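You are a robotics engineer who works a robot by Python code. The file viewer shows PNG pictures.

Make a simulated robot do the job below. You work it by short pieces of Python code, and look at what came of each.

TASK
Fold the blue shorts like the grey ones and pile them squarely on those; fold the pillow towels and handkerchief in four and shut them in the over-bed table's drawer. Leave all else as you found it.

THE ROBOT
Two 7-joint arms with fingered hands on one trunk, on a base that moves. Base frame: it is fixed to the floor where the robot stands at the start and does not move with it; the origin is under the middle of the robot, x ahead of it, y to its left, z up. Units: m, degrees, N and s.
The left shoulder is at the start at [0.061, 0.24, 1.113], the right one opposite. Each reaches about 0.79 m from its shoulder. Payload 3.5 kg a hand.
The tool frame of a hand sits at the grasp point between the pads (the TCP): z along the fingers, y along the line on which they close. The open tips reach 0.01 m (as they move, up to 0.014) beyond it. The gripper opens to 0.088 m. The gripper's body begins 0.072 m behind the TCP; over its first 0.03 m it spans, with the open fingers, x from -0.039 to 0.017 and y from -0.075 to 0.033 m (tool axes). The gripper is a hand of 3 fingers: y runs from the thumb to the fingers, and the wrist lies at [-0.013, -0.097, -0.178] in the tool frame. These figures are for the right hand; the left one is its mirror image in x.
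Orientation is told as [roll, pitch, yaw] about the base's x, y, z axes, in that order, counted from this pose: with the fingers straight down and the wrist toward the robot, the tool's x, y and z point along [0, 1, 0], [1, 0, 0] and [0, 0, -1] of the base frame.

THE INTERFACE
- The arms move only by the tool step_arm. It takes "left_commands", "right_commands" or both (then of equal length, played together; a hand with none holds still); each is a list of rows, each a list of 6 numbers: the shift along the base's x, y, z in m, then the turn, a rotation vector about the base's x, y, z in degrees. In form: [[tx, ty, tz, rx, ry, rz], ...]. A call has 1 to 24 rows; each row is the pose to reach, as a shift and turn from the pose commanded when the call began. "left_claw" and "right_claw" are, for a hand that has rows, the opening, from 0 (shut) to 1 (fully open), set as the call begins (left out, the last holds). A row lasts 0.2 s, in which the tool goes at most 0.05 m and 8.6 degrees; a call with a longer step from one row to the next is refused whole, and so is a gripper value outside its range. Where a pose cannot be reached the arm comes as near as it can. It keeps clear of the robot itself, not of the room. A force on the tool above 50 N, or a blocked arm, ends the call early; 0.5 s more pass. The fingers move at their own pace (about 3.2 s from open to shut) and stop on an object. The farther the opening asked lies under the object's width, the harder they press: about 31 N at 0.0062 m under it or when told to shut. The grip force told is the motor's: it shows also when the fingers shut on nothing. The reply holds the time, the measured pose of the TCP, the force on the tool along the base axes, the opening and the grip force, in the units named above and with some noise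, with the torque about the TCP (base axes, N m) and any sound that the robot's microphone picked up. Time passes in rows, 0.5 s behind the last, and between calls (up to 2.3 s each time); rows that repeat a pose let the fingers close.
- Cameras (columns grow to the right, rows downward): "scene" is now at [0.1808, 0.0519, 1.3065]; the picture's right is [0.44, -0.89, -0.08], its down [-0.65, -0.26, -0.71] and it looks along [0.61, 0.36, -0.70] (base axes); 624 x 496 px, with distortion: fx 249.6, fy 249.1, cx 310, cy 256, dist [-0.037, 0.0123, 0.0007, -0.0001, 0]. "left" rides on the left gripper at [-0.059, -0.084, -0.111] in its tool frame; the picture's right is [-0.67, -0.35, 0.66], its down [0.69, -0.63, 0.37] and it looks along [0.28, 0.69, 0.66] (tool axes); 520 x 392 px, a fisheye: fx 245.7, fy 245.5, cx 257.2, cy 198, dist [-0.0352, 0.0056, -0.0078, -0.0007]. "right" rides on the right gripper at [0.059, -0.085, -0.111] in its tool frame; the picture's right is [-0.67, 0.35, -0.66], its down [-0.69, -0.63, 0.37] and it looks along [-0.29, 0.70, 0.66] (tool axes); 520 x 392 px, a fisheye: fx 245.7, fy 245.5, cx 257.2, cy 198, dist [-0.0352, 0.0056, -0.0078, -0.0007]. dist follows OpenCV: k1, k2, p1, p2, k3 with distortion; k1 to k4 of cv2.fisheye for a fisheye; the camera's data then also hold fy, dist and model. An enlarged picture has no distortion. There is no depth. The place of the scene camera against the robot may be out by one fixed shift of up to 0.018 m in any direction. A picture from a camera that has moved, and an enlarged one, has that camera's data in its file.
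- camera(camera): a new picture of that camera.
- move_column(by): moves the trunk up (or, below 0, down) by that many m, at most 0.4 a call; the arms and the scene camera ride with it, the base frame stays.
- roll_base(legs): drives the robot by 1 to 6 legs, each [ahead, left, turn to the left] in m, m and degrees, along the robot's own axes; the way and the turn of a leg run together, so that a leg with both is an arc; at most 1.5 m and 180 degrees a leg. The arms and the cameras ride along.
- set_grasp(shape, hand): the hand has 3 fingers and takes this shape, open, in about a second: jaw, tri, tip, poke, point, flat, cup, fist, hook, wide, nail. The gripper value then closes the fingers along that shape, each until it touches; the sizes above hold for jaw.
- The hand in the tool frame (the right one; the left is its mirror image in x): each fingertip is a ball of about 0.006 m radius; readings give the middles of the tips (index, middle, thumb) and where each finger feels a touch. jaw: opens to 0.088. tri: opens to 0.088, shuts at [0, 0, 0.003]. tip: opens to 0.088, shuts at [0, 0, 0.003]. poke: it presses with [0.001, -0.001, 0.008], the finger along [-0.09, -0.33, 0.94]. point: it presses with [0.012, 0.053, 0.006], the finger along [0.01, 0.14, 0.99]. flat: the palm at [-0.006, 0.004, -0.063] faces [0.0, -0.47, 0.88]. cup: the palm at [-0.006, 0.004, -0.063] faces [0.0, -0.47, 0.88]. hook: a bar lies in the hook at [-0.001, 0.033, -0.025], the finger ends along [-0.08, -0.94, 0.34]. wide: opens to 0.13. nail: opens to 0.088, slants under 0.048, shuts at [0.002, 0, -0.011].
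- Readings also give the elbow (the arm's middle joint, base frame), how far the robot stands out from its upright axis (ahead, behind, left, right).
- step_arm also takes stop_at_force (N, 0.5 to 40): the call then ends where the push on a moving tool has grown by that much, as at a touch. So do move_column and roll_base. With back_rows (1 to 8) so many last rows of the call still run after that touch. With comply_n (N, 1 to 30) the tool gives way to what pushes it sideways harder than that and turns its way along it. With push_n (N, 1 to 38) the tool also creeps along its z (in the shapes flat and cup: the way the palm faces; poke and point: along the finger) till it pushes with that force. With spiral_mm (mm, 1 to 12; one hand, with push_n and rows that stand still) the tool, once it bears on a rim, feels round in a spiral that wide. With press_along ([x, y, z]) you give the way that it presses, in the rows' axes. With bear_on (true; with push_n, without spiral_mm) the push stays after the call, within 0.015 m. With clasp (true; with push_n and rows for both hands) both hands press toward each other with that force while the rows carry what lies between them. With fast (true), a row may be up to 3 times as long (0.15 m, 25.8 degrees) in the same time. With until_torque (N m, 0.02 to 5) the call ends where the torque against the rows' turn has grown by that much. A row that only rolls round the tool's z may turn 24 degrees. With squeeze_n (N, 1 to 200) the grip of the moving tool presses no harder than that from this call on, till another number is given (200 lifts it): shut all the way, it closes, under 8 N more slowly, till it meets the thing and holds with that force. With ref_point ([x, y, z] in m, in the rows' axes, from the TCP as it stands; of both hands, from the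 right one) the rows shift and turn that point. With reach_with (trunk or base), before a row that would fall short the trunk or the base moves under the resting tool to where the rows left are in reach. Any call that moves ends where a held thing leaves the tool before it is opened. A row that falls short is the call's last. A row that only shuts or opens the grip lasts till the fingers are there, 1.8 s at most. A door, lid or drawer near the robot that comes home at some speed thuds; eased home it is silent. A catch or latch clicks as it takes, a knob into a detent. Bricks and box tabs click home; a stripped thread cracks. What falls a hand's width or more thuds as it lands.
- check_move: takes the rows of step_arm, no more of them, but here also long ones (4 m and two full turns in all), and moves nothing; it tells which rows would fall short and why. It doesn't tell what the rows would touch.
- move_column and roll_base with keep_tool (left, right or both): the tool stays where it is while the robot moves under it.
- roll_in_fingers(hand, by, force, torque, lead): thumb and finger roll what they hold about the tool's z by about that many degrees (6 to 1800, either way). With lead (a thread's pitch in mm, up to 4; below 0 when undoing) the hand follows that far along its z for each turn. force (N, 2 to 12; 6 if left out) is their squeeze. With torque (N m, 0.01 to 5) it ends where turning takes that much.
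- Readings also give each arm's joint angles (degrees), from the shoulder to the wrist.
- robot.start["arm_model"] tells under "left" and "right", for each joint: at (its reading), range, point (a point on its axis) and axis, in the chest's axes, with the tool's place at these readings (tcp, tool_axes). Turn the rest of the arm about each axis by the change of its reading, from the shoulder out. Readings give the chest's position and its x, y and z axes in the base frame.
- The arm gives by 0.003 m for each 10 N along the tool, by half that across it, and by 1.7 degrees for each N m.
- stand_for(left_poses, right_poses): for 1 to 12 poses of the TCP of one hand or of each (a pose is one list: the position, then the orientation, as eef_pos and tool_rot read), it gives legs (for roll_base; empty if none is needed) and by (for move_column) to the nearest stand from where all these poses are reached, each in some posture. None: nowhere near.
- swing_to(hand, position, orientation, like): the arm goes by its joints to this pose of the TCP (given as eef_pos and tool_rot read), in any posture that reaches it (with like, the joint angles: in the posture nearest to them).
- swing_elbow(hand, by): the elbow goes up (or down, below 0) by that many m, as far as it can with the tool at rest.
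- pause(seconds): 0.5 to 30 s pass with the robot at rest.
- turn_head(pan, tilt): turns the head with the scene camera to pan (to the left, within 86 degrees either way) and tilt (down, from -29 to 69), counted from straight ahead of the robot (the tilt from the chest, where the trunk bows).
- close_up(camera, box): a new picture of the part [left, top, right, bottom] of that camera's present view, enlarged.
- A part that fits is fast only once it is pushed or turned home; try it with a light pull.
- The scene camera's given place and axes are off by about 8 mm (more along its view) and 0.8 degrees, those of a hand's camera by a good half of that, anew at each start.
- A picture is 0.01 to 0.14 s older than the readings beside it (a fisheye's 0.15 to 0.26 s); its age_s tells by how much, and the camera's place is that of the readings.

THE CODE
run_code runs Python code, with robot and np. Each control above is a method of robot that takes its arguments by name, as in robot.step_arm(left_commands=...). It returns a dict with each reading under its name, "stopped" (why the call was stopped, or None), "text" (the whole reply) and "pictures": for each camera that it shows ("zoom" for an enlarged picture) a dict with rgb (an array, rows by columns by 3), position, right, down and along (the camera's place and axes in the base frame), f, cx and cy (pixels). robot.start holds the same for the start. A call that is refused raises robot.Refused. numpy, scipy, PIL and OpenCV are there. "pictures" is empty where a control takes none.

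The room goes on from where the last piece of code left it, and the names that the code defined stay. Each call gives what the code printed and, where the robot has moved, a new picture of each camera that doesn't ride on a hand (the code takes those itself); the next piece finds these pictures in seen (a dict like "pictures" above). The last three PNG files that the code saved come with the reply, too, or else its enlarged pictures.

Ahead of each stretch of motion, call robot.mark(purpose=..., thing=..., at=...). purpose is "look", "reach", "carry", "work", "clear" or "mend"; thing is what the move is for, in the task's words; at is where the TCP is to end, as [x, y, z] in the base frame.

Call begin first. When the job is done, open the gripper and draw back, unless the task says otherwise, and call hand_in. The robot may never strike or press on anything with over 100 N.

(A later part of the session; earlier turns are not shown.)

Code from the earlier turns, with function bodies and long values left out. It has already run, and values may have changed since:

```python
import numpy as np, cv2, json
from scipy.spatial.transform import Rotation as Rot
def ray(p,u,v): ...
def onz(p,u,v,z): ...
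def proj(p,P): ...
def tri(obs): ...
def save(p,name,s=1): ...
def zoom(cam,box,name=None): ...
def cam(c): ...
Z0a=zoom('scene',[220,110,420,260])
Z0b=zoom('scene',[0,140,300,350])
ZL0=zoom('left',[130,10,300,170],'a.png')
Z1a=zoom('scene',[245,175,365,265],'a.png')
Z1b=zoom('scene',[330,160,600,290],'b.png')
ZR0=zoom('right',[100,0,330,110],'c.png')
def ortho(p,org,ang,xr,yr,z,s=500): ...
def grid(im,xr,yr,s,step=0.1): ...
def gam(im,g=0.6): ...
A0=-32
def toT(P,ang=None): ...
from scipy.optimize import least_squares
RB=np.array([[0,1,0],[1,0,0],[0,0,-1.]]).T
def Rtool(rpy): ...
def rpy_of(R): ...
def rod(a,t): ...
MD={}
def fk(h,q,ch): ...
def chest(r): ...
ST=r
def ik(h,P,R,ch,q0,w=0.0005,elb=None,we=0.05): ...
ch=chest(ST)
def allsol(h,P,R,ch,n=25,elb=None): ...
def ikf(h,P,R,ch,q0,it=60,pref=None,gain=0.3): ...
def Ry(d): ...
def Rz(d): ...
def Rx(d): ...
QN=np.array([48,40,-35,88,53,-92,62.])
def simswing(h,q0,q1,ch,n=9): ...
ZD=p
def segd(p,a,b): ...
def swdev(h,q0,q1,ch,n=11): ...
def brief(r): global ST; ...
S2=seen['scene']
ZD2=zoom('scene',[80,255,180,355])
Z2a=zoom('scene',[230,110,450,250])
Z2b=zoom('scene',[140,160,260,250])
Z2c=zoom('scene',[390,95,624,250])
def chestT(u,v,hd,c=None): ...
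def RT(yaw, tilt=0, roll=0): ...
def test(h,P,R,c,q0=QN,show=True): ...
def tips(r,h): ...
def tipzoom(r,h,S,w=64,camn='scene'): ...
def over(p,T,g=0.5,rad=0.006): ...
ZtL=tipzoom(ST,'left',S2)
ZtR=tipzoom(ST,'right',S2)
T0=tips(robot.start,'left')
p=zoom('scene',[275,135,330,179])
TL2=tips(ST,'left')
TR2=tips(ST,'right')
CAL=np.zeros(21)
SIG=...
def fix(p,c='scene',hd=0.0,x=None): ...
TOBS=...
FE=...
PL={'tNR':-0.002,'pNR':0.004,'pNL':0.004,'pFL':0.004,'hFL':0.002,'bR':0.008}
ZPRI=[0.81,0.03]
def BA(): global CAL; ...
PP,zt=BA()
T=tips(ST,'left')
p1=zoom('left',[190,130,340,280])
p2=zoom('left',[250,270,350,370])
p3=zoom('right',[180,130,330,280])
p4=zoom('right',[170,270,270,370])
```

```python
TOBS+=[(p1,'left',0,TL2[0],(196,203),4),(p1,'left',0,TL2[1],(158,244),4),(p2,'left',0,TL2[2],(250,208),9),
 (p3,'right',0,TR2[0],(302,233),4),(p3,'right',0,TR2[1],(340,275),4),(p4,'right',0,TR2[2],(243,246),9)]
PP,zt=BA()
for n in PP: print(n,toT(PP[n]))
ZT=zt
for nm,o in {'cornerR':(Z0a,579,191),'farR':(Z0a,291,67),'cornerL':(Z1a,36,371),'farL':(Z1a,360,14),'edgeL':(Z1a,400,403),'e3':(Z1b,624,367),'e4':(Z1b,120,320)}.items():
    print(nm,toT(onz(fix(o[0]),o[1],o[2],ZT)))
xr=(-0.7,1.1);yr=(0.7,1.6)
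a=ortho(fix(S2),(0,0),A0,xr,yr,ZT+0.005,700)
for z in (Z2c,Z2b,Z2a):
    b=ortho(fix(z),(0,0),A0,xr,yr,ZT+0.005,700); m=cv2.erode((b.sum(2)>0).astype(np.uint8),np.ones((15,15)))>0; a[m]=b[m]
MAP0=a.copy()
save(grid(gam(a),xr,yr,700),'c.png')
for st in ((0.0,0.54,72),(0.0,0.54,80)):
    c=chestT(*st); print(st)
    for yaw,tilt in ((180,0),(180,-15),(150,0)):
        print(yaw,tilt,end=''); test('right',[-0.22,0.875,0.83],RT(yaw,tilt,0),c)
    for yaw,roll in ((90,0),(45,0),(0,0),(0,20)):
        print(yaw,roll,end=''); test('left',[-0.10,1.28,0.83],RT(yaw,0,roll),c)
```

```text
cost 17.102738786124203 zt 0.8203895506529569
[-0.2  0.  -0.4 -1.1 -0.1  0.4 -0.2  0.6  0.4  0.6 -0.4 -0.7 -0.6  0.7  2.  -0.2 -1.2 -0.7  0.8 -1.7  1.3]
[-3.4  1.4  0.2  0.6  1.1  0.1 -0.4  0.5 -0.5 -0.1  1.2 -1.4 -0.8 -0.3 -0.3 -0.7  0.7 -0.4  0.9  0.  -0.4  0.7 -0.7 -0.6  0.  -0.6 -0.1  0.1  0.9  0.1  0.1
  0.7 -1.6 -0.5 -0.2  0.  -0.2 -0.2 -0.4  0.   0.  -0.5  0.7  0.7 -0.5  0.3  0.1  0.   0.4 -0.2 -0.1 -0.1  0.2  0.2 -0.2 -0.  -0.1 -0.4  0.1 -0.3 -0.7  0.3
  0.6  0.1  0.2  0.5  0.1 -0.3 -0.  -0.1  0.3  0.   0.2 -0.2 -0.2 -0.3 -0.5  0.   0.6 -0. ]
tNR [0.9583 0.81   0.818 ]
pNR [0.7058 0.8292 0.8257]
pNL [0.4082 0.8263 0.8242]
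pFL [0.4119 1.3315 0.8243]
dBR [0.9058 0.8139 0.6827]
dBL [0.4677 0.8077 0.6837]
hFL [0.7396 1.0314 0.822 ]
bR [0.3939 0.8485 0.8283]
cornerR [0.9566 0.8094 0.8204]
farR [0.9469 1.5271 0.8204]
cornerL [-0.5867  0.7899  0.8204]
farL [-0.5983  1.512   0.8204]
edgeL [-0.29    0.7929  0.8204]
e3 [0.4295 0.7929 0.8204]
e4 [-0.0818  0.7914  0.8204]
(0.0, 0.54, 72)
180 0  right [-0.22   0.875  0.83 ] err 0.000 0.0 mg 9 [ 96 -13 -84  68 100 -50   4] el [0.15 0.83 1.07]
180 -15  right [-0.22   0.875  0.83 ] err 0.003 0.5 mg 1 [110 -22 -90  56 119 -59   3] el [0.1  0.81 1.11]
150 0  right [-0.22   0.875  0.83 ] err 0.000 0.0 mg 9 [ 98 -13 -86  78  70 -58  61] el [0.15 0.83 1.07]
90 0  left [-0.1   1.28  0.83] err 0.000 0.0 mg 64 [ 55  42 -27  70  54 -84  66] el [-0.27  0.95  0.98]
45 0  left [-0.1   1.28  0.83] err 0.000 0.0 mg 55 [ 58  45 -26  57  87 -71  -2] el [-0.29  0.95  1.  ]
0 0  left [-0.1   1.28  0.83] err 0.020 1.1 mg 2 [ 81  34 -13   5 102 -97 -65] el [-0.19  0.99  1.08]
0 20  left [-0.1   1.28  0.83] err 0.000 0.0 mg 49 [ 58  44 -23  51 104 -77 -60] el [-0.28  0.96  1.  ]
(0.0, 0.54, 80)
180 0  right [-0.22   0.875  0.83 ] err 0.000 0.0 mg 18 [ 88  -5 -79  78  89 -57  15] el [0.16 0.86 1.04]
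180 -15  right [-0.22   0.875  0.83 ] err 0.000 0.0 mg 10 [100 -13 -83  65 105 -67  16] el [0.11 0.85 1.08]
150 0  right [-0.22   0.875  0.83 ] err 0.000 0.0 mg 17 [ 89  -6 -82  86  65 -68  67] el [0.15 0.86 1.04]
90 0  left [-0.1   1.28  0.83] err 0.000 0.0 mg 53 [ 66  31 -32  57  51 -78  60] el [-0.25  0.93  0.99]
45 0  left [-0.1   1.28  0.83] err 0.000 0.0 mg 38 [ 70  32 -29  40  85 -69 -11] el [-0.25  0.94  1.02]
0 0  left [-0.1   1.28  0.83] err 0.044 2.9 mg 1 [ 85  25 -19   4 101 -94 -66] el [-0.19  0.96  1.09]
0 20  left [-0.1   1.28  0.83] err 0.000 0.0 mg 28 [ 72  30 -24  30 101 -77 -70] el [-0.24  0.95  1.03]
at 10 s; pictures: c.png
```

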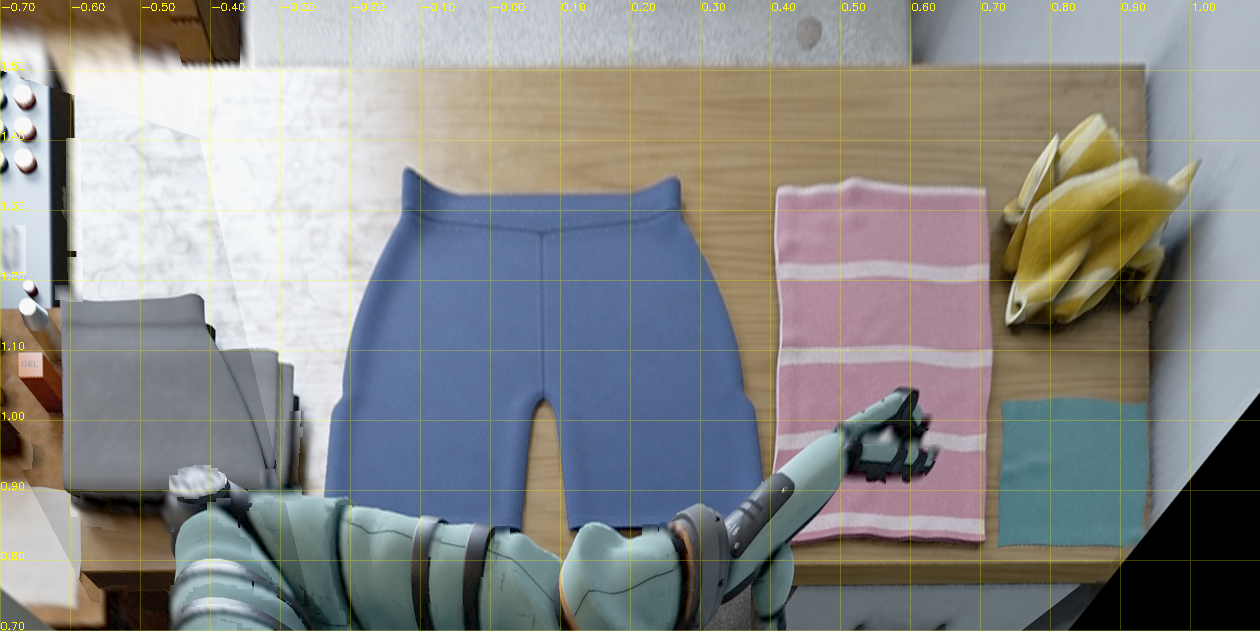

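```python
def arcleg(dx,dy,dth):
    # chord (dx,dy) in the robot's present axes, turn dth -> leg
    t=np.radians(dth); k=1 if abs(t)<1e-6 else (t/2)/np.sin(t/2)
    v=Rz(-dth/2)[:2,:2]@np.array([dx,dy])*k
    return [float(v[0]),float(v[1]),float(dth)]
def fromT(P,ang=None):
    a=np.radians(A0 if ang is None else ang); P=np.array(P,float)
    return np.array([P[0]*np.cos(a)-P[1]*np.sin(a),P[0]*np.sin(a)+P[1]*np.cos(a)]+list(P[2:]))
robot.mark(purpose='reach',thing='blue shorts',at=fromT([0.03,0.97,0.98]).tolist())
r=robot.swing_elbow(hand='right',by=-0.17); brief(r); print(r['stands out'])
el=np.array(r['right_elbow']); print(np.hypot(*el[:2]))
if np.hypot(*el[:2])<0.43:
    r=robot.turn_head(pan=8,tilt=45)
    d=fromT([0.0,0.53]); leg=arcleg(d[0],d[1],48); print(leg)
    r=robot.roll_base(legs=[leg]); brief(r); print(toT(r['robot x, y, heading'][:2]),r['stands out'])
```

```text
t 11.5 stopped: None base [-0.0022, 0.0001, 0.0] chest [0.025, 0.0015, 1.1193]
  L [0.5269 0.2727 1.0366] [-38.9, -49.9, 20.5] F [0.2, -0.3, -2.6] w 0.088 g 0.1 q [ 14  75 -11 134  -3 -46 122] el [0.1219, 0.526, 1.03]
  R [0.427  0.0482 0.9823] [11.8, -40.4, 43.2] F [-1.7, 1.5, 1.0] w 0.088 g 0.1 q [ 38  26 -34 134  43 -66  47] el [0.241, -0.331, 0.88]
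[0.57, 0.24, 0.6, 0.4]
0.40944108245265276
[0.45250709442861164, 0.3052198891237188, 48.0]
t 16.7 stopped: None base [0.2817, 0.4425, 46.7] chest [0.3005, 0.4668, 1.1191]
  L [0.4455 1.019  1.0362] [-38.9, -49.9, 67.5] F [-0.5, -0.6, -3.0] w 0.088 g 0.1 q [ 15  75 -11 134  -3 -46 122] el [-0.016, 0.896, 1.03]
  R [0.5413 0.792  0.9816] [11.7, -40.4, 90.1] F [-1.7, -1.4, 1.3] w 0.088 g 0.0 q [ 38  26 -34 134  42 -66  47] el [0.69, 0.397, 0.88]
[0.0044 0.5245] [0.57, 0.25, 0.6, 0.4]
at 17 s; pictures: scene
```

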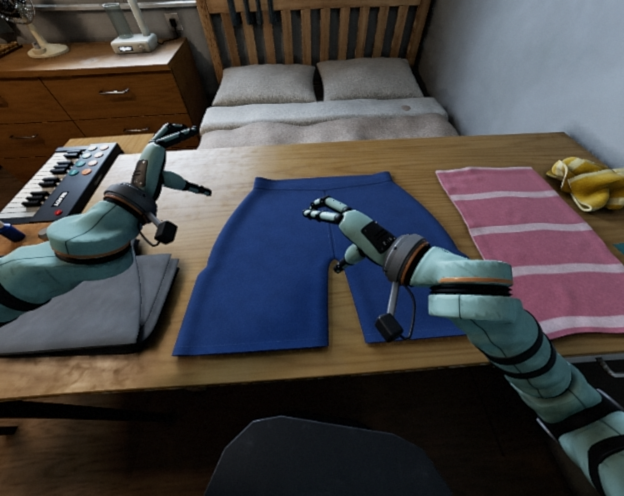

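```python
def HD(): return ST['robot x, y, heading'][2]
def SC(): return fix(cam('scene'),'scene',HD())
def ZS(box,name=None,g=0.6):
    p=fix(zoom('scene',box),'scene',HD())
    if name: save(gam(p['rgb'],g),name)
    return p
OFF=np.zeros(2)
def toT(P):
    a=np.radians(A0); P=np.array(P,float); x,y=P[0]-OFF[0],P[1]-OFF[1]
    return np.array([x*np.cos(a)+y*np.sin(a),-x*np.sin(a)+y*np.cos(a)]+list(P[2:]))
def fromT(P):
    a=np.radians(A0); P=np.array(P,float)
    return np.array([P[0]*np.cos(a)-P[1]*np.sin(a)+OFF[0],P[0]*np.sin(a)+P[1]*np.cos(a)+OFF[1]]+list(P[2:]))
def top(xr,yr,z=None,s=1000,name='a.png',step=0.05,g=0.6,tile=0.3):
    z=ZT+0.004 if z is None else z
    S=SC(); a=ortho(S,OFF,A0,xr,yr,z,s)
    nx=max(1,int(np.ceil((xr[1]-xr[0])/tile))); ny=max(1,int(np.ceil((yr[1]-yr[0])/tile)))
    X=np.linspace(*xr,nx+1);Y=np.linspace(*yr,ny+1)
    for i in range(nx):
        for j in range(ny):
            uv=proj(S,[fromT([x,y,z]) for x in X[i:i+2] for y in Y[j:j+2]])
            if (uv<-5000).any(): continue
            lo=np.clip(uv.min(0)-4,0,[623,495]); hi=np.clip(uv.max(0)+4,0,[624,496])
            if (hi-lo).min()<12: continue
            try: p=ZS([*lo,*hi])
            except Exception as ex: print(ex); continue
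            b=ortho(p,OFF,A0,xr,yr,z,s); w=ortho(dict(p,rgb=np.full_like(p['rgb'],255)),OFF,A0,xr,yr,z,s)[...,0]>250
            m=np.zeros(w.shape,bool); m[int((yr[1]-Y[j+1])*s):int((yr[1]-Y[j])*s)+1,int((X[i]-xr[0])*s):int((X[i+1]-xr[0])*s)+1]=True
            m&=w; a[m]=b[m]
    if name: save(grid(gam(a,g),xr,yr,s,step),name)
    return a
S3=SC()
m=top((-0.65,0.75),(0.7,1.55),s=900)
for z in (0.2,0.3,0.5,0.7): print(z,toT(onz(S3,285,417,z)),toT(onz(S3,253,421,z)),toT(onz(S3,206,495,z)),toT(onz(S3,420,445,z)))
Z3a=ZS([150,290,250,370],'b.png'); Z3b=ZS([225,160,305,224],'c.png')
```

```text
0.2 [-0.1022  0.7471  0.2   ] [-0.2206  0.7401  0.2   ] [-0.3595  0.5421  0.2   ] [0.3709 0.6364 0.2   ]
0.3 [-0.0918  0.7437  0.3   ] [-0.1992  0.7374  0.3   ] [-0.3254  0.5575  0.3   ] [0.338  0.6431 0.3   ]
0.5 [-0.0709  0.737   0.5   ] [-0.1566  0.7319  0.5   ] [-0.2573  0.5884  0.5   ] [0.272  0.6567 0.5   ]
0.7 [-0.05    0.7302  0.7   ] [-0.114   0.7264  0.7   ] [-0.1892  0.6192  0.7   ] [0.2061 0.6702 0.7   ]
at 17 s; pictures: a.png, b.png, c.png
```

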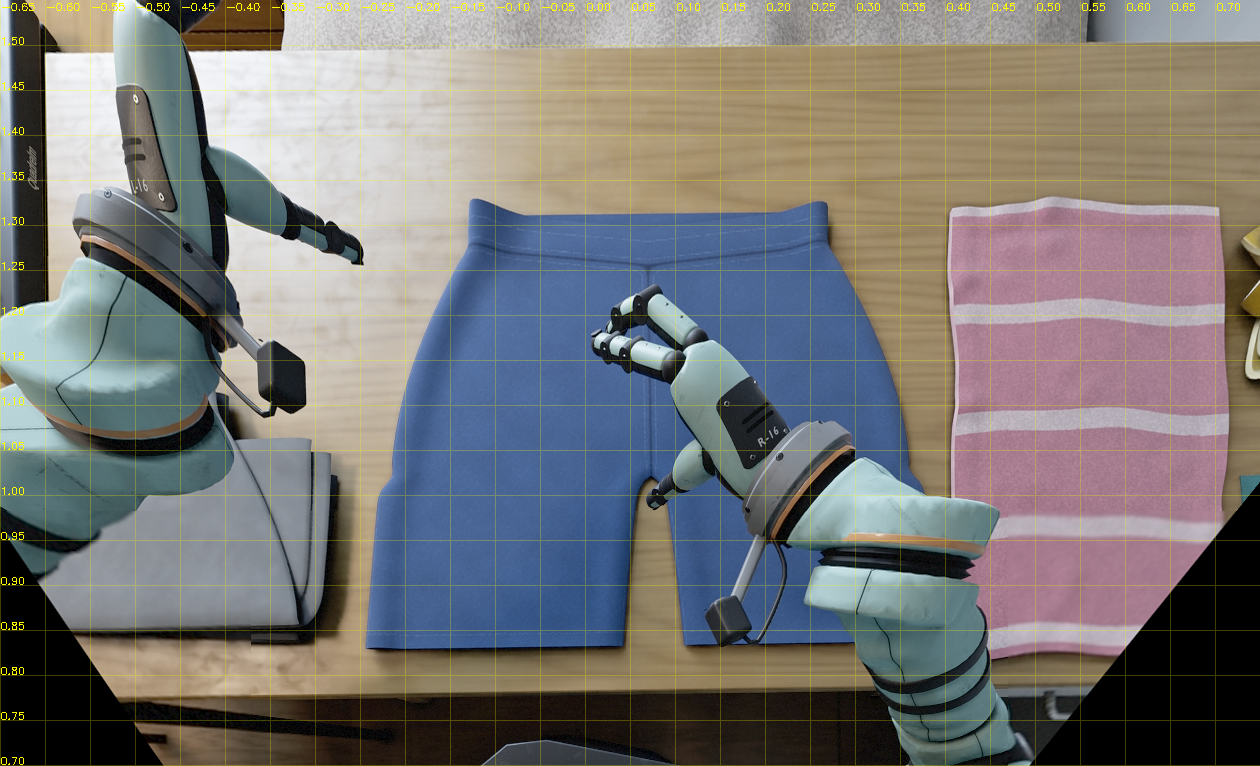

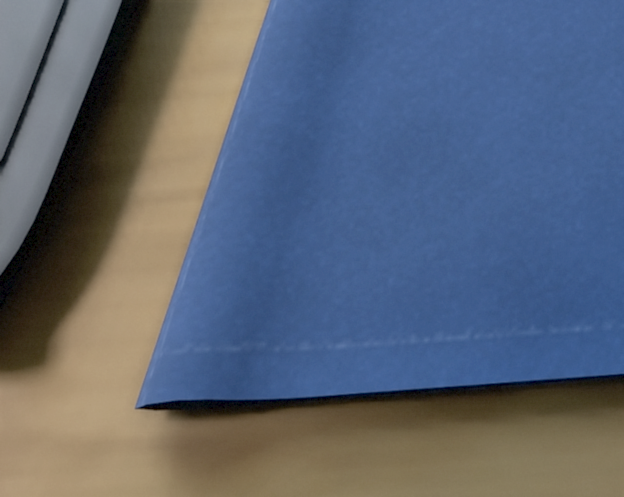

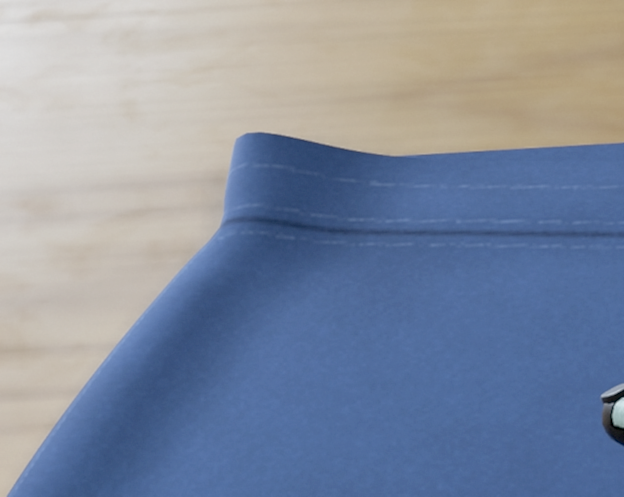

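```python
from scipy.interpolate import PchipInterpolator, CubicSpline
from scipy.spatial.transform import RotationSpline, Slerp
def cur(h):
    return toT(ST[h+'_eef_pos']), Rz(-A0)@Rtool(ST[h+'_tool_rot'])
def dense(h,wps,start=None,n=400):
    P0,R0=cur(h) if start is None else start
    Ps=[P0];Rs=[R0]
    for w in wps:
        Ps.append(np.array(w[0],float)); Rs.append(Rs[-1] if w[1] is None else w[1])
    Ps=np.array(Ps); Rr=Rot.from_matrix(np.array(Rs))
    seg=[max(np.linalg.norm(Ps[i+1]-Ps[i]),np.degrees((Rr[i+1]*Rr[i].inv()).magnitude())*0.05/8.6,1e-4) for i in range(len(Ps)-1)]
    t=np.r_[0,np.cumsum(seg)]; L=t[-1]; t=t/L
    return (PchipInterpolator(t,Ps),Slerp(t,Rr),L,P0,R0)
def mkrows(paths,step=0.04,n=None,hold=0,ease=True,uniform=False):
    D={}
    for h,w in paths.items():
        f,g,L,P0,R0=dense(h,w)
        if uniform:
            Ps=np.array([P0]+[x[0] for x in w],float); Rs=[R0]
            for x in w: Rs.append(Rs[-1] if x[1] is None else x[1])
            t=np.linspace(0,1,len(Ps)); f=PchipInterpolator(t,Ps); g=Slerp(t,Rot.from_matrix(np.array(Rs)))
        D[h]=(f,g,L,P0,R0)
    N=n or max(2,int(np.ceil(max(d[2] for d in D.values())/step*(1.15 if ease else 1))))
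    N=min(N,24-hold)
    while True:
        s=np.arange(1,N+1)/N
        if ease and N>3: s=0.65*s+0.35*(0.5-0.5*np.cos(np.pi*s))
        s=np.clip(s,0,1); out={}; ok=True
        for h,(f,g,L,P0,R0) in D.items():
            dP=(f(s)-P0)@Rz(A0).T; Rs=g(s); dR=(Rs*Rot.from_matrix(R0).inv()).as_rotvec(degrees=True)@Rz(A0).T
            st=np.linalg.norm(np.diff(np.vstack([[0,0,0],dP]),axis=0),axis=1).max()
            al=Rot.concatenate([Rot.from_matrix(R0[None]),Rs]); sa=np.degrees((al[1:]*al[:-1].inv()).magnitude()).max()
            if st>0.0495 or sa>8.5: ok=False
            rows=np.hstack([dP,dR]).round(5).tolist(); out[h+'_commands']=rows+[rows[-1]]*hold
        if ok: return out
        if N+hold>=24:
            if ease: ease=False; continue
            raise ValueError('too long')
        N+=1
def chk(paths,**k):
    r=robot.check_move(**mkrows(paths,**k)); t=r['text']
    print('\n'.join(l for l in t.split('\n') if 'fingertips' not in l)); return 'fall short' not in t or 'no row' in t
def brief(r):
    global ST
    if 'left_eef_pos' in r: ST=r
    b=r['robot x, y, heading']
    print('t',r.get('time'),'stopped:',r.get('stopped'),'baseT',toT(b[:2]).round(3),round(b[2]-A0,1),'chest z',r['chest position'][2])
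    for h in ('left','right'):
        P,R=cur(h)
        print(' ',h[0].upper(),P,'y',R[:,1].round(2),'z',R[:,2].round(2),'F',toT(np.r_[OFF+np.array(r[h+'_wrist_force'][:2]),r[h+'_wrist_force'][2]]).round(1),'w',r[h+'_width'],'g',r[h+'_gripper_force'],'q',np.round(r[h+'_joint angles']).astype(int),'el',toT(r[h+'_elbow']).round(2))
    known=('time','left_','right_','trunk travel','robot x','stands out','chest ','head pan')
    for l in r['text'].split('\n'):
        if l.strip() and (not l.startswith(known) or 'touch' in l or 'mean' in l): print('   !',l)
def go(paths,step=0.04,n=None,hold=0,ease=True,uniform=False,quiet=False,**kw):
    global ST
    r=robot.step_arm(**mkrows(paths,step=step,n=n,hold=hold,ease=ease,uniform=uniform),**kw)
    if quiet and not r['stopped'] and 'short' not in r['text']: ST=r
    else: brief(r)
    return r
def mark(purpose,thing,P): robot.mark(purpose=purpose,thing=thing,at=fromT(P).round(4).tolist())
def px(p,u,v,z=None): return toT(onz(p,u,v,ZT+0.004 if z is None else z))
print(px(Z3a,136,408,ZT+0.008),px(Z3a,270,0,ZT+0.008),px(Z3a,624,374,ZT+0.005),px(Z3b,222,232,ZT+0.012),px(Z3b,238,138,ZT+0.018),px(Z3b,624,143,ZT+0.005))
brief(ST)
RR=RT(180,0,0); RL=RT(10,0,15)
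pth={'right':[([-0.15,0.88,0.93],RT(165,10)),([-0.228,0.868,0.87],RR)],'left':[([-0.12,1.23,0.96],RT(40,15,20)),([-0.105,1.278,0.89],RL)]}
chk(pth)
chk({'right':pth['right']+[([-0.228,0.868,0.825],None)],'left':pth['left']+[([-0.105,1.278,0.825],None)]})
```

```text
[-0.2417  0.8285  0.8284] [-0.2316  0.9611  0.8284] [-0.0997  0.8307  0.8254] [-0.1275  1.2632  0.8324] [-0.1239  1.3084  0.8384] [0.0197 1.311  0.8254]
t 16.7 stopped: None baseT [0.004 0.525] 78.7 chest z 1.1191
  L [-0.1622  1.1002  1.0362] y [-0.11  0.64  0.76] z [ 0.52  0.69 -0.5 ] F [-0.1 -0.8 -3. ] w 0.088 g 0.1 q [ 15  75 -11 134  -3 -46 122] el [-0.49  0.75  1.03]
  R [0.0394 0.9585 0.9816] y [-0.4   0.65  0.65] z [-0.51  0.43 -0.75] F [-0.7 -2.1  1.3] w 0.088 g 0.0 q [ 38  26 -34 134  42 -66  47] el [0.37 0.7  0.88]
every row is in reach
every row is in reach
at 17 s; pictures: scene
```

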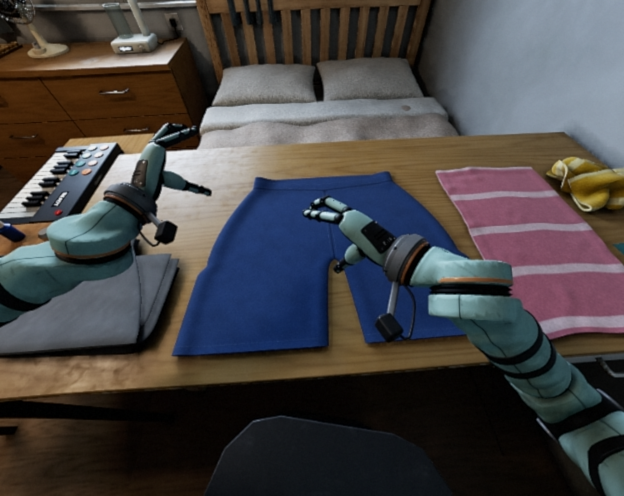

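```python
mark('reach','blue shorts: left hem corner and waist corner',[-0.228,0.868,0.825])
r=go(pth,left_claw=0.45,right_claw=0.42)
def HC(h): return fix(cam(h),h)
def ZH(h,box=None,name=None,g=0.6):
    if box is None: box=[170,130,370,330] if h=='left' else [150,130,350,330]
    p=fix(zoom(h,box),h)
    if name: save(gam(p['rgb'],g),name)
    return p
def drop(h,z):
    T=tips(ST,h).copy(); T[:,2]=z; return T
def handview(name='a.png',z=None,g=0.6,hs=('left','right'),box=None):
    ims=[];out=[]
    for h in hs:
        p=ZH(h,box); T=tips(ST,h) if z is None else np.vstack([tips(ST,h),drop(h,z)])
        ims.append(over(p,T,g) if z is not None else gam(p['rgb'],g)); out.append(p)
    save(np.hstack(ims),name); return out
HV=handview(z=ZT+0.006)
print(ST['left_fingertips'],ST['right_fingertips'])
save(np.hstack([gam(cam('left')['rgb']),gam(cam('right')['rgb'])]),'b.png')
```

```text
t 20.9 stopped: None baseT [0.004 0.524] 78.7 chest z 1.1183
  L [-0.1043  1.2778  0.8897] y [0.98 0.18 0.  ] z [-0.05  0.25 -0.97] F [ 0.1 -0.2 -0.2] w 0.0405 g 0.1 q [ 88  48 -80  42 142 -61 -58] el [-0.28  0.95  1.11]
  R [-0.2279  0.8672  0.8704] y [-1.  0.  0.] z [-0. -0. -1.] F [-0.5 -1.  -0.5] w 0.0367 g 0.1 q [ 89  -8 -71  77  90 -66  16] el [0.16 0.84 1.04]
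   ! left joints allow a turn about the tool's z of: [10.0, -30.0]
   ! right joints allow a turn about the tool's z of: [40.0, -20.0]
[[-0.005, 0.0258, 0.0028], [0.009, 0.0262, 0.0028], [0.0004, -0.0261, 0.0024]] [[0.0056, 0.0237, 0.0029], [-0.0088, 0.0247, 0.0043], [-0.0003, -0.0253, 0.0021]]
at 21 s; pictures: scene, a.png, b.png
```

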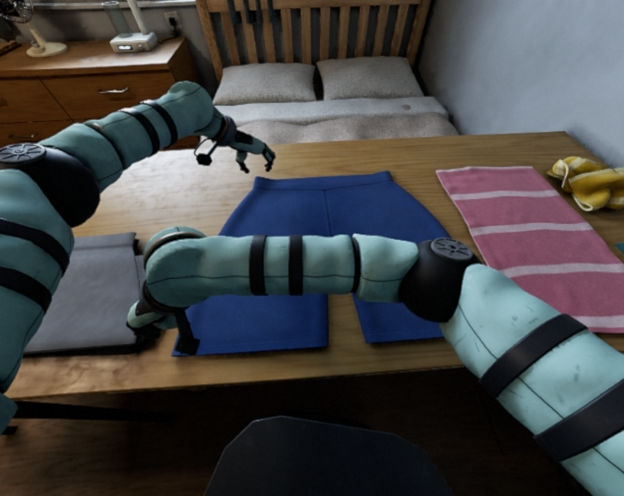

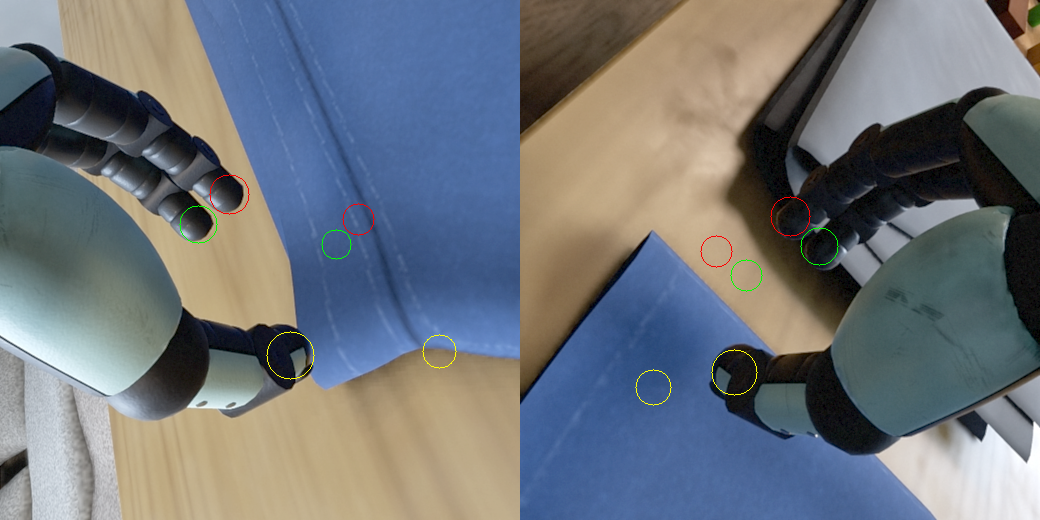

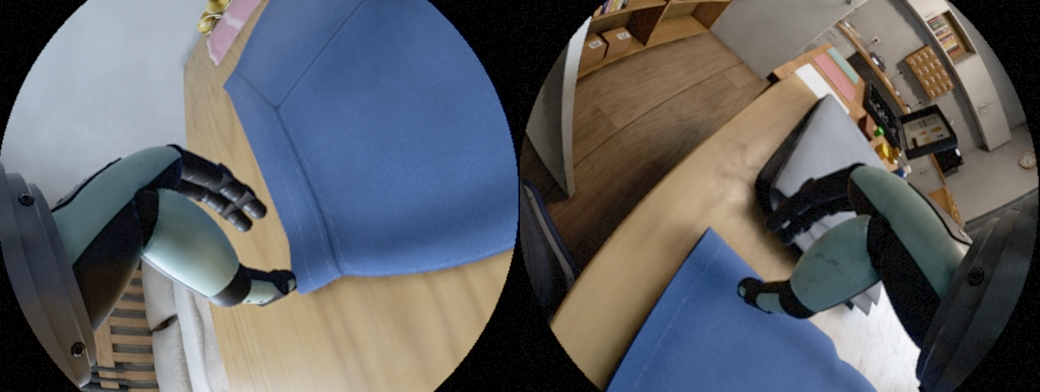

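```python
def triT(obs):
    P,e=tri(obs); return toT(P),np.round(e,4)
print(triT([(HV[1],132,231),(Z3a,136,408)]))
print(triT([(HV[0],425,350),(Z3b,222,232)]), triT([(HV[0],323,388),(Z3b,238,138)]))
print([toT(t) for t in tips(ST,'left')]);print([toT(t) for t in tips(ST,'right')])
print(px(HV[1],132,231,ZT+0.008),px(HV[1],230,330,ZT+0.008))
G3=ZS([0,215,200,375],'a.png')
```

```text
(array([-0.3242,  0.867 ,  0.6803]), array([0.0011, 0.0011]))
(array([-0.1291,  1.2779,  0.823 ]), array([0.0027, 0.0027])) (array([-0.1248,  1.3149,  0.8347]), array([0.001, 0.001]))
[array([-0.0782,  1.2783,  0.8857]), array([-0.0801,  1.2917,  0.8893]), array([-0.1302,  1.2742,  0.8875])]
[array([-0.2516,  0.8616,  0.8676]), array([-0.2526,  0.876 ,  0.8661]), array([-0.2026,  0.8675,  0.8683])]
[-0.2398  0.8385  0.8284] [-0.2358  0.8867  0.8284]
at 21 s; pictures: a.png
```

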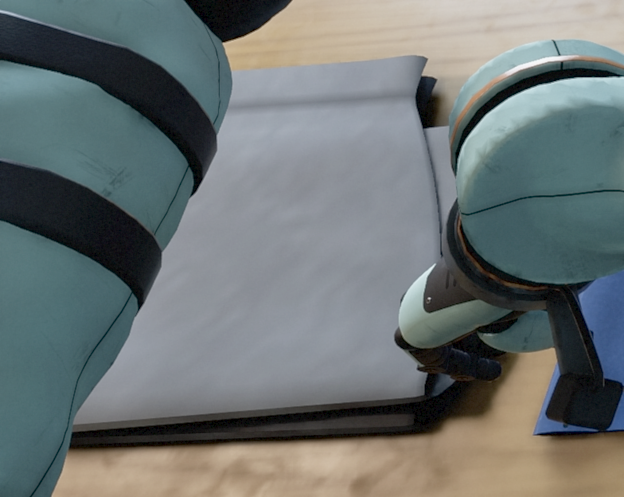

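```python
r=go({'right':[([-0.227,0.867,0.842],RR)],'left':[([-0.115,1.289,0.86],RL),([-0.116,1.290,0.844],RL)]},n=4,quiet=True)
Z6=[[0,0,0,0,0,0]]
r=robot.step_arm(left_commands=Z6*6,right_commands=Z6*6,push_n=7,press_along=[0,0,-1]); brief(r)
print(ST['left_fingertips'],ST['right_fingertips'])
print([toT(t) for t in tips(ST,'left')]);print([toT(t) for t in tips(ST,'right')])
HV=handview()
```

```text
t 23.4 stopped: None baseT [0.004 0.524] 78.7 chest z 1.1196
  L [-0.1163  1.2902  0.8351] y [0.98 0.17 0.  ] z [-0.04  0.25 -0.97] F [-1.3  0.5  1.3] w 0.0405 g 0.1 q [ 83  32 -62  12 138 -70 -72] el [-0.21  0.95  1.07]
  R [-0.2268  0.867   0.8348] y [-1. -0.  0.] z [-0. -0. -1.] F [-0.3 -0.5  0.7] w 0.0367 g 0.1 q [ 91  -7 -80  75  91 -55  13] el [0.15 0.84 1.05]
   ! left_mean force: [-1.36, 0.77, 0.3]
   ! left hand out of reach, approached as far as the arm can: row 4 (row 4: the arm is stretched; short by 0.0 m and 0.0 degrees)
   ! right_mean force: [-0.61, -0.01, 0.72]
   ! left joints allow a turn about the tool's z of: [0.0, 0.0]
   ! right joints allow a turn about the tool's z of: [40.0, -10.0]
[[-0.005, 0.0258, 0.0028], [0.009, 0.0262, 0.0028], [0.0004, -0.0261, 0.0024]] [[0.0056, 0.0237, 0.0029], [-0.0088, 0.0247, 0.0043], [-0.0003, -0.0253, 0.0021]]
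[array([-0.0902,  1.2907,  0.8311]), array([-0.0921,  1.3041,  0.8347]), array([-0.1422,  1.2867,  0.8329])]
[array([-0.2505,  0.8614,  0.832 ]), array([-0.2515,  0.8757,  0.8306]), array([-0.2015,  0.8673,  0.8326])]
at 23 s; pictures: scene, a.png
```

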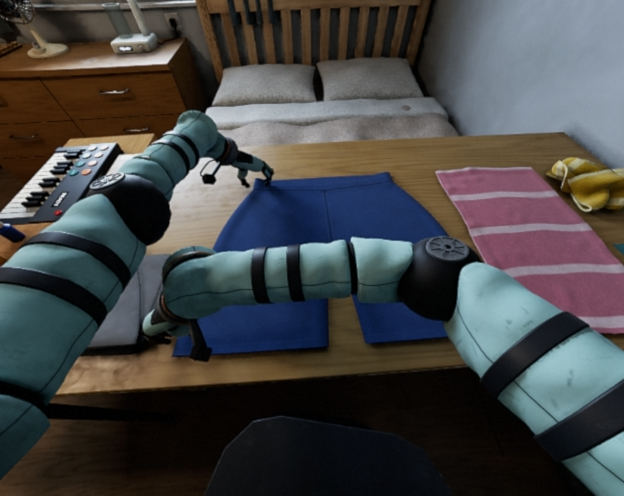

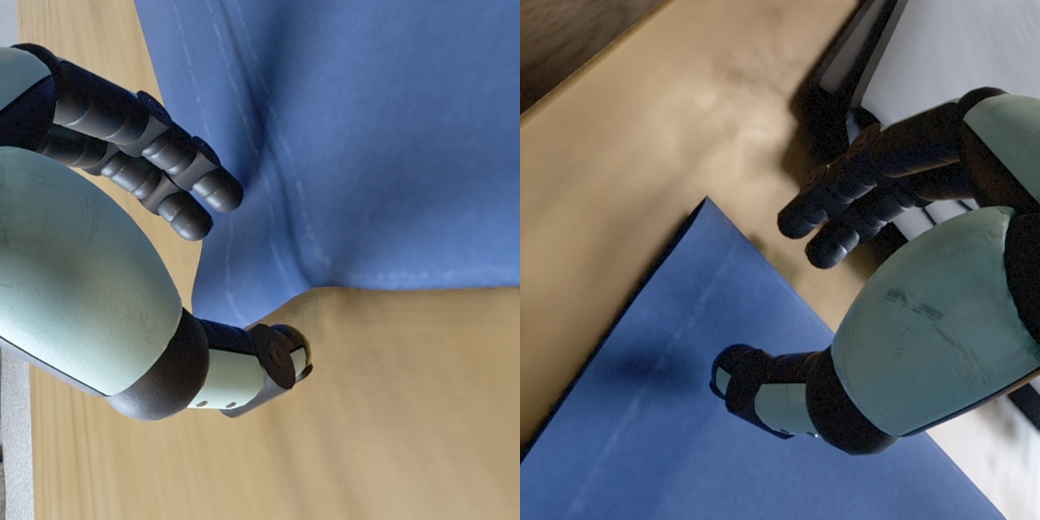

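```python
RL=RT(20,0,22)
rows=mkrows({'left':[([-0.116,1.291,0.8351],RL)],'right':[(cur('right')[0],None)]},n=3,hold=5)
r=robot.step_arm(**rows,push_n=7,press_along=[0,0,-1]); brief(r)
print(ST['left_fingertips'],ST['right_fingertips'])
print([toT(t) for t in tips(ST,'left')]);print([toT(t) for t in tips(ST,'right')])
HV=handview()
```

```text
t 25.3 stopped: None baseT [0.004 0.524] 78.7 chest z 1.1222
  L [-0.1147  1.2872  0.8336] y [0.94 0.34 0.01] z [-0.12  0.36 -0.93] F [-0.1 -1.9  8.4] w 0.0398 g 0.0 q [ 78  47 -74  49 118 -42 -50] el [-0.29  0.94  1.07]
  R [-0.2271  0.8658  0.8308] y [-1. -0. -0.] z [ 0.  0. -1.] F [-0.7  0.   5.3] w 0.037 g 0.2 q [ 90  -8 -80  73  91 -55  12] el [0.15 0.84 1.05]
   ! left_mean force: [-1.06, -1.27, 5.57]
   ! right_mean force: [-0.53, -0.08, 6.77]
   ! left joints allow a turn about the tool's z of: [20.0, -10.0]
   ! right joints allow a turn about the tool's z of: [40.0, -20.0]
[[-0.0047, 0.0255, 0.0039], [0.009, 0.0262, 0.0028], [0.0002, -0.0275, 0.0019]] [[0.0056, 0.0237, 0.0029], [-0.0088, 0.0247, 0.0043], [-0.0003, -0.0253, 0.0021]]
[array([-0.0897,  1.2931,  0.8285]), array([-0.0932,  1.3049,  0.8347]), array([-0.1409,  1.2788,  0.8316])]
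[array([-0.2508,  0.8602,  0.8279]), array([-0.2518,  0.8746,  0.8265]), array([-0.2018,  0.8662,  0.8287])]
at 25 s; pictures: scene, a.png
```

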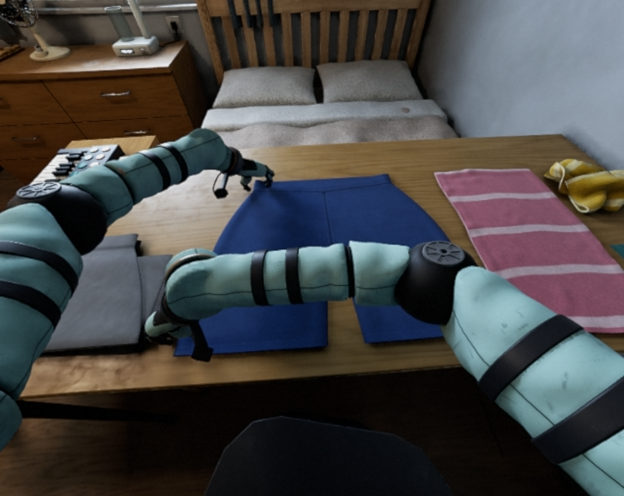

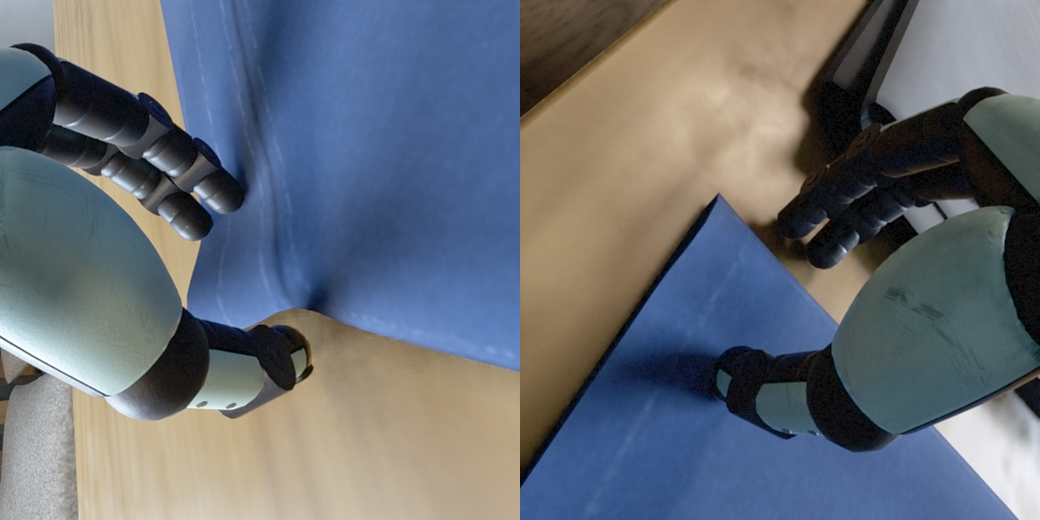

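```python
def tdir(v): return (Rz(A0)@np.array(v,float))
def pinch(shift,push=6,n=7,hold=3,**kw):
    a={}
    for h,s in shift.items():
        d=tdir(s); a[h+'_commands']=[list((d*min(1,(i+1)/n)).round(5))+[0,0,0] for i in range(n+hold)]; a[h+'_claw']=0.0
    r=robot.step_arm(**a,push_n=push,press_along=[0,0,-1],**kw); brief(r); return r
mark('work','blue shorts: pinch the left edge',[-0.215,0.866,0.831])
r=pinch({'left':[0.011,0.004,0],'right':[0.012,0,0]})
print(ST['left_fingertips'],ST['right_fingertips'])
HV=handview()
```

```text
t 27.8 stopped: None baseT [0.005 0.524] 78.7 chest z 1.1221
  L [-0.1042  1.2927  0.8305] y [0.94 0.34 0.  ] z [-0.13  0.35 -0.93] F [ 0.3 -1.1  2.7] w 0.0 g 30.7 q [ 79  45 -74  46 118 -42 -50] el [-0.28  0.94  1.07]
  R [-0.215   0.8664  0.8319] y [-1.  0.  0.] z [-0. -0. -1.] F [-0.3 -0.9  5.8] w 0.0 g 31.0 q [ 90  -5 -80  77  90 -55  14] el [0.17 0.84 1.05]
   ! left_mean force: [-0.99, -0.71, 3.64]
   ! right_mean force: [-0.99, -0.57, 7.0]
   ! left joints allow a turn about the tool's z of: [10.0, -10.0]
   ! right joints allow a turn about the tool's z of: [50.0, -30.0]
[[-0.0058, 0.0022, -0.0005], [0.0081, -0.0074, -0.0019], [0.0011, 0.016, -0.0059]] [[0.0045, 0.001, 0.0031], [-0.0086, 0.0, 0.0046], [-0.0009, -0.0112, 0.0028]]
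at 28 s; pictures: scene, a.png
```

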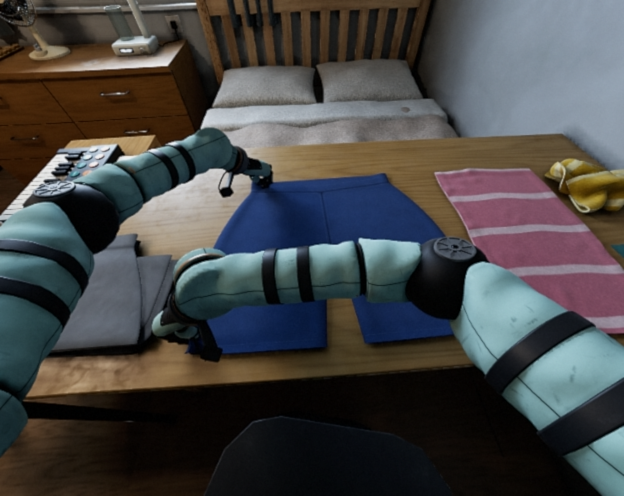

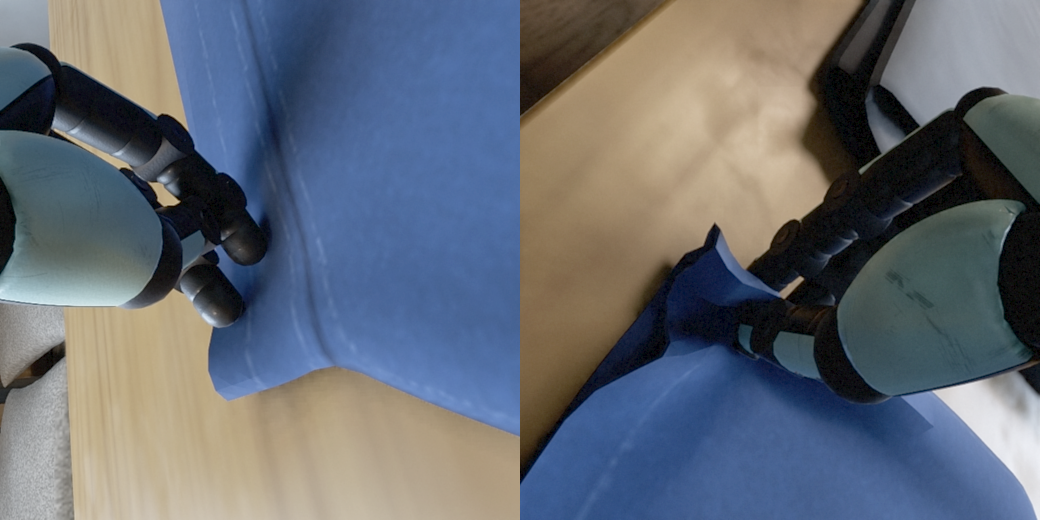

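```python
ZT=0.8205
def chnow():
    c=chest(ST); return (toT(c[0]),Rz(-A0)@c[1])
def chrob():
    b=ST['robot x, y, heading']; c=chest(ST); R=Rz(-b[2]); return (R@(c[0]-np.array([b[0],b[1],0])),R@c[1])
CH0=ch; print(chrob(),CH0)
qRn=np.array(ST['right_joint angles']); qLn=np.array(ST['left_joint angles'])
for st in ((0.005,0.524,78.7),(0.0,0.575,78.7),(-0.01,0.58,80),(0.0,0.59,82)):
    c=chestT(*st); print(st)
    test('right',[-0.215,0.866,0.832],RT(180),c,qRn)
    for yaw,tilt,roll in ((10,-6,0),(20,-6,0),(20,-6,8),(30,-6,5)):
        print(yaw,tilt,roll,end=''); test('left',[-0.116,1.29,0.83],RT(yaw,tilt,roll),c,qLn)
Zw=ZS([225,160,305,224],'b.png')
```

```text
(array([0.03  , 0.0024, 1.1221]), array([[ 0.9848, -0.0035,  0.1738],
       [ 0.0032,  1.    ,  0.0015],
       [-0.1738, -0.0008,  0.9848]])) (array([0.0258, 0.0019, 1.119 ]), array([[ 0.9842,  0.    ,  0.177 ],
       [-0.0003,  1.    ,  0.0017],
       [-0.177 , -0.0017,  0.9842]]))
(0.005, 0.524, 78.7)
  right [-0.215  0.866  0.832] err 0.000 0.0 mg 17 [ 94  -5 -83  75  95 -50  11] el [0.16 0.84 1.06]
10 -6 0  left [-0.116  1.29   0.83 ] err 0.057 0.7 mg 16 [ 81  33 -58  18 131 -84 -52] el [-0.22  0.95  1.06]
20 -6 0  left [-0.116  1.29   0.83 ] err 0.045 0.5 mg 15 [ 81  33 -58  18 127 -78 -45] el [-0.22  0.95  1.06]
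20 -6 8  left [-0.116  1.29   0.83 ] err 0.021 0.3 mg 15 [ 81  32 -54  18 117 -71 -50] el [-0.21  0.95  1.06]
30 -6 5  left [-0.116  1.29   0.83 ] err 0.018 0.3 mg 15 [ 82  32 -55  18 115 -69 -39] el [-0.21  0.95  1.06]
(0.0, 0.575, 78.7)
  right [-0.215  0.866  0.832] err 0.000 0.0 mg 18 [ 94  -4 -85  87  84 -51  27] el [0.16 0.9  1.06]
10 -6 0  left [-0.116  1.29   0.83 ] err 0.006 0.3 mg 3 [ 84  27 -33   5 110 -89 -57] el [-0.19  1.    1.08]
20 -6 0  left [-0.116  1.29   0.83 ] err 0.000 0.0 mg 27 [ 76  35 -40  29 110 -83 -36] el [-0.24  0.99  1.05]
20 -6 8  left [-0.116  1.29   0.83 ] err 0.000 0.0 mg 46 [ 73  44 -54  48 110 -68 -32] el [-0.29  0.99  1.05]
30 -6 5  left [-0.116  1.29   0.83 ] err 0.000 0.0 mg 48 [ 74  46 -59  50 109 -65 -20] el [-0.29  0.99  1.06]
(-0.01, 0.58, 80)
  right [-0.215  0.866  0.832] err 0.000 0.0 mg 21 [ 92  -1 -85  91  81 -53  30] el [0.16 0.91 1.06]
10 -6 0  left [-0.116  1.29   0.83 ] err 0.006 0.3 mg 2 [ 85  25 -35   4 110 -88 -56] el [-0.2   1.    1.08]
20 -6 0  left [-0.116  1.29   0.83 ] err 0.000 0.0 mg 26 [ 77  33 -41  29 110 -82 -36] el [-0.25  1.    1.05]
20 -6 8  left [-0.116  1.29   0.83 ] err 0.000 0.0 mg 46 [ 74  42 -55  48 110 -68 -31] el [-0.3   0.99  1.05]
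30 -6 5  left [-0.116  1.29   0.83 ] err 0.000 0.0 mg 47 [ 76  43 -60  50 109 -64 -19] el [-0.3   0.99  1.06]
(0.0, 0.59, 82)
  right [-0.215  0.866  0.832] err 0.000 0.0 mg 21 [ 92  -1 -85  92  79 -54  35] el [0.16 0.92 1.06]
10 -6 0  left [-0.116  1.29   0.83 ] err 0.002 0.4 mg 8 [ 83  25 -35  11 110 -89 -53] el [-0.21  1.    1.07]
20 -6 0  left [-0.116  1.29   0.83 ] err 0.000 0.0 mg 29 [ 76  32 -42  32 110 -82 -35] el [-0.25  1.    1.05]
20 -6 8  left [-0.116  1.29   0.83 ] err 0.000 0.0 mg 47 [ 75  41 -56  50 110 -68 -30] el [-0.3   0.99  1.05]
30 -6 5  left [-0.116  1.29   0.83 ] err 0.000 0.0 mg 49 [ 76  43 -61  51 109 -64 -18] el [-0.3   0.99  1.06]
at 28 s; pictures: b.png
```

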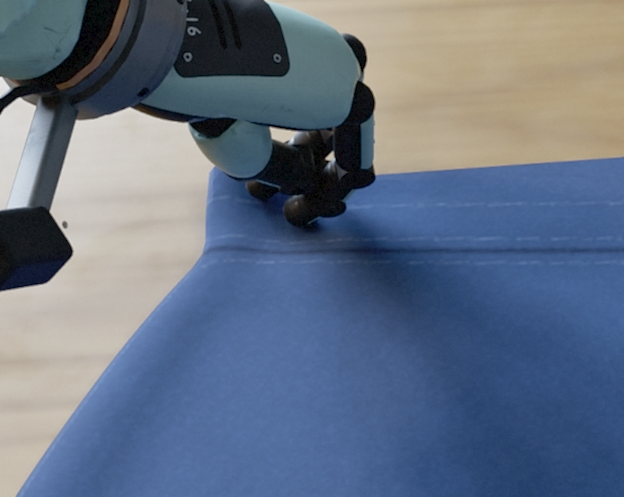

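```python
def drive(u,v,hd=None,**kw):
    b=ST['robot x, y, heading']; d=Rz(-b[2])[:2,:2]@(fromT([u,v])-np.array(b[:2])); dth=0 if hd is None else hd+A0-b[2]
    r=robot.roll_base(legs=[arcleg(d[0],d[1],dth)],**kw); brief(r); return r
mark('mend','blue shorts: waist corner, missed pinch',[-0.116,1.29,0.83])
r=go({'left':[([-0.106,1.292,0.852],None),([-0.116,1.29,0.868],RT(20,-6,16))]},n=4,left_claw=0.48,quiet=True)
r=drive(0.0,0.585,keep_tool='both')
HV=handview(z=ZT+0.006)
```

```text
t 31.3 stopped: None baseT [-0.001  0.591] 78.8 chest z 1.1191
  L [-0.1157  1.2889  0.8681] y [ 0.93  0.37 -0.1 ] z [-0.19  0.23 -0.96] F [-1.4 -0.4  0. ] w 0.0408 g 0.0 q [ 86  59 -84  72 111 -47 -22] el [-0.34  0.99  1.12]
  R [-0.2148  0.8671  0.832 ] y [-1.  0.  0.] z [-0.  0. -1.] F [-1.2  1.3  6.3] w 0.0 g 31.3 q [ 90  -4 -83  90  80 -57  31] el [0.17 0.91 1.05]
at 31 s; pictures: scene, a.png
```

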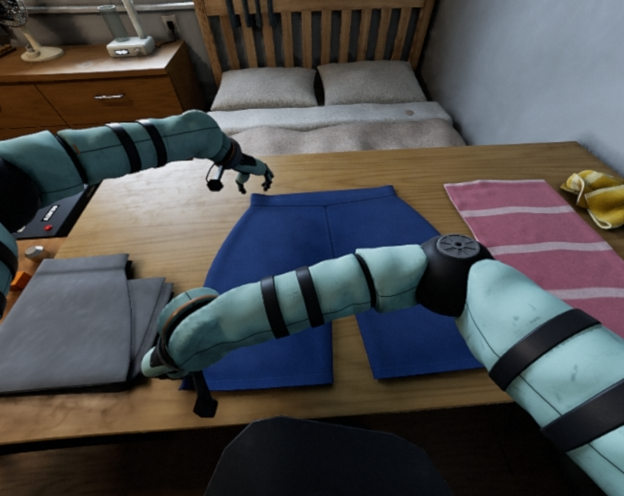

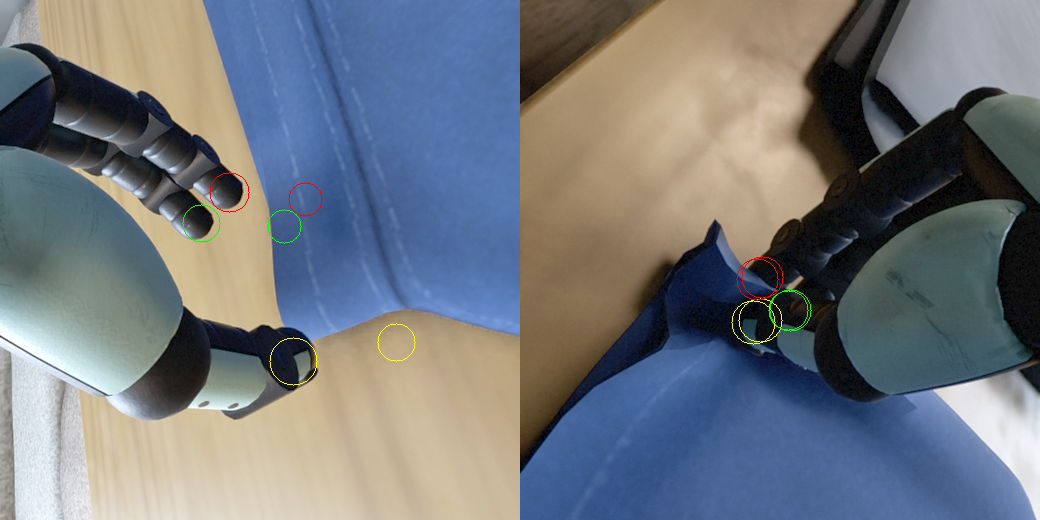

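```python
def press(hs,push=7,n=6):
    r=robot.step_arm(**{h+'_commands':Z6*n for h in hs},push_n=push,press_along=[0,0,-1]); brief(r)
    for h in hs: print(h,[toT(t).round(4).tolist() for t in tips(ST,h)])
    return r
RL=RT(14,-6,2)
if chk({'left':[([-0.115,1.285,0.845],RL),([-0.115,1.285,0.824],RL)]}):
    r=go({'left':[([-0.115,1.285,0.852],RL),([-0.115,1.285,0.839],RL)]},n=4,quiet=True)
    r=press(['left'])
    HV=handview()
```

```text
every row is in reach
t 34.5 stopped: None baseT [-0.001  0.591] 78.8 chest z 1.1191
  L [-0.1146  1.2863  0.835 ] y [ 0.96  0.24 -0.1 ] z [-0.11  0.01 -0.99] F [-2.2 -0.3  7.3] w 0.042 g 0.1 q [ 81  47 -74  47 135 -68 -41] el [-0.29  1.01  1.08]
  R [-0.2146  0.8674  0.8324] y [-1.  0.  0.] z [-0. -0. -1.] F [-1.7  0.6  1.2] w 0.0 g 30.9 q [ 90  -4 -83  90  80 -57  31] el [0.17 0.91 1.05]
   ! left_mean force: [-0.86, 1.07, 4.36]
   ! right_mean force: [-1.09, 1.12, 1.36]
   ! left joints allow a turn about the tool's z of: [10.0, -40.0]
left [[-0.0878, 1.2877, 0.8287], [-0.0907, 1.3015, 0.8298], [-0.1417, 1.2801, 0.8354]]
at 35 s; pictures: scene, a.png
```

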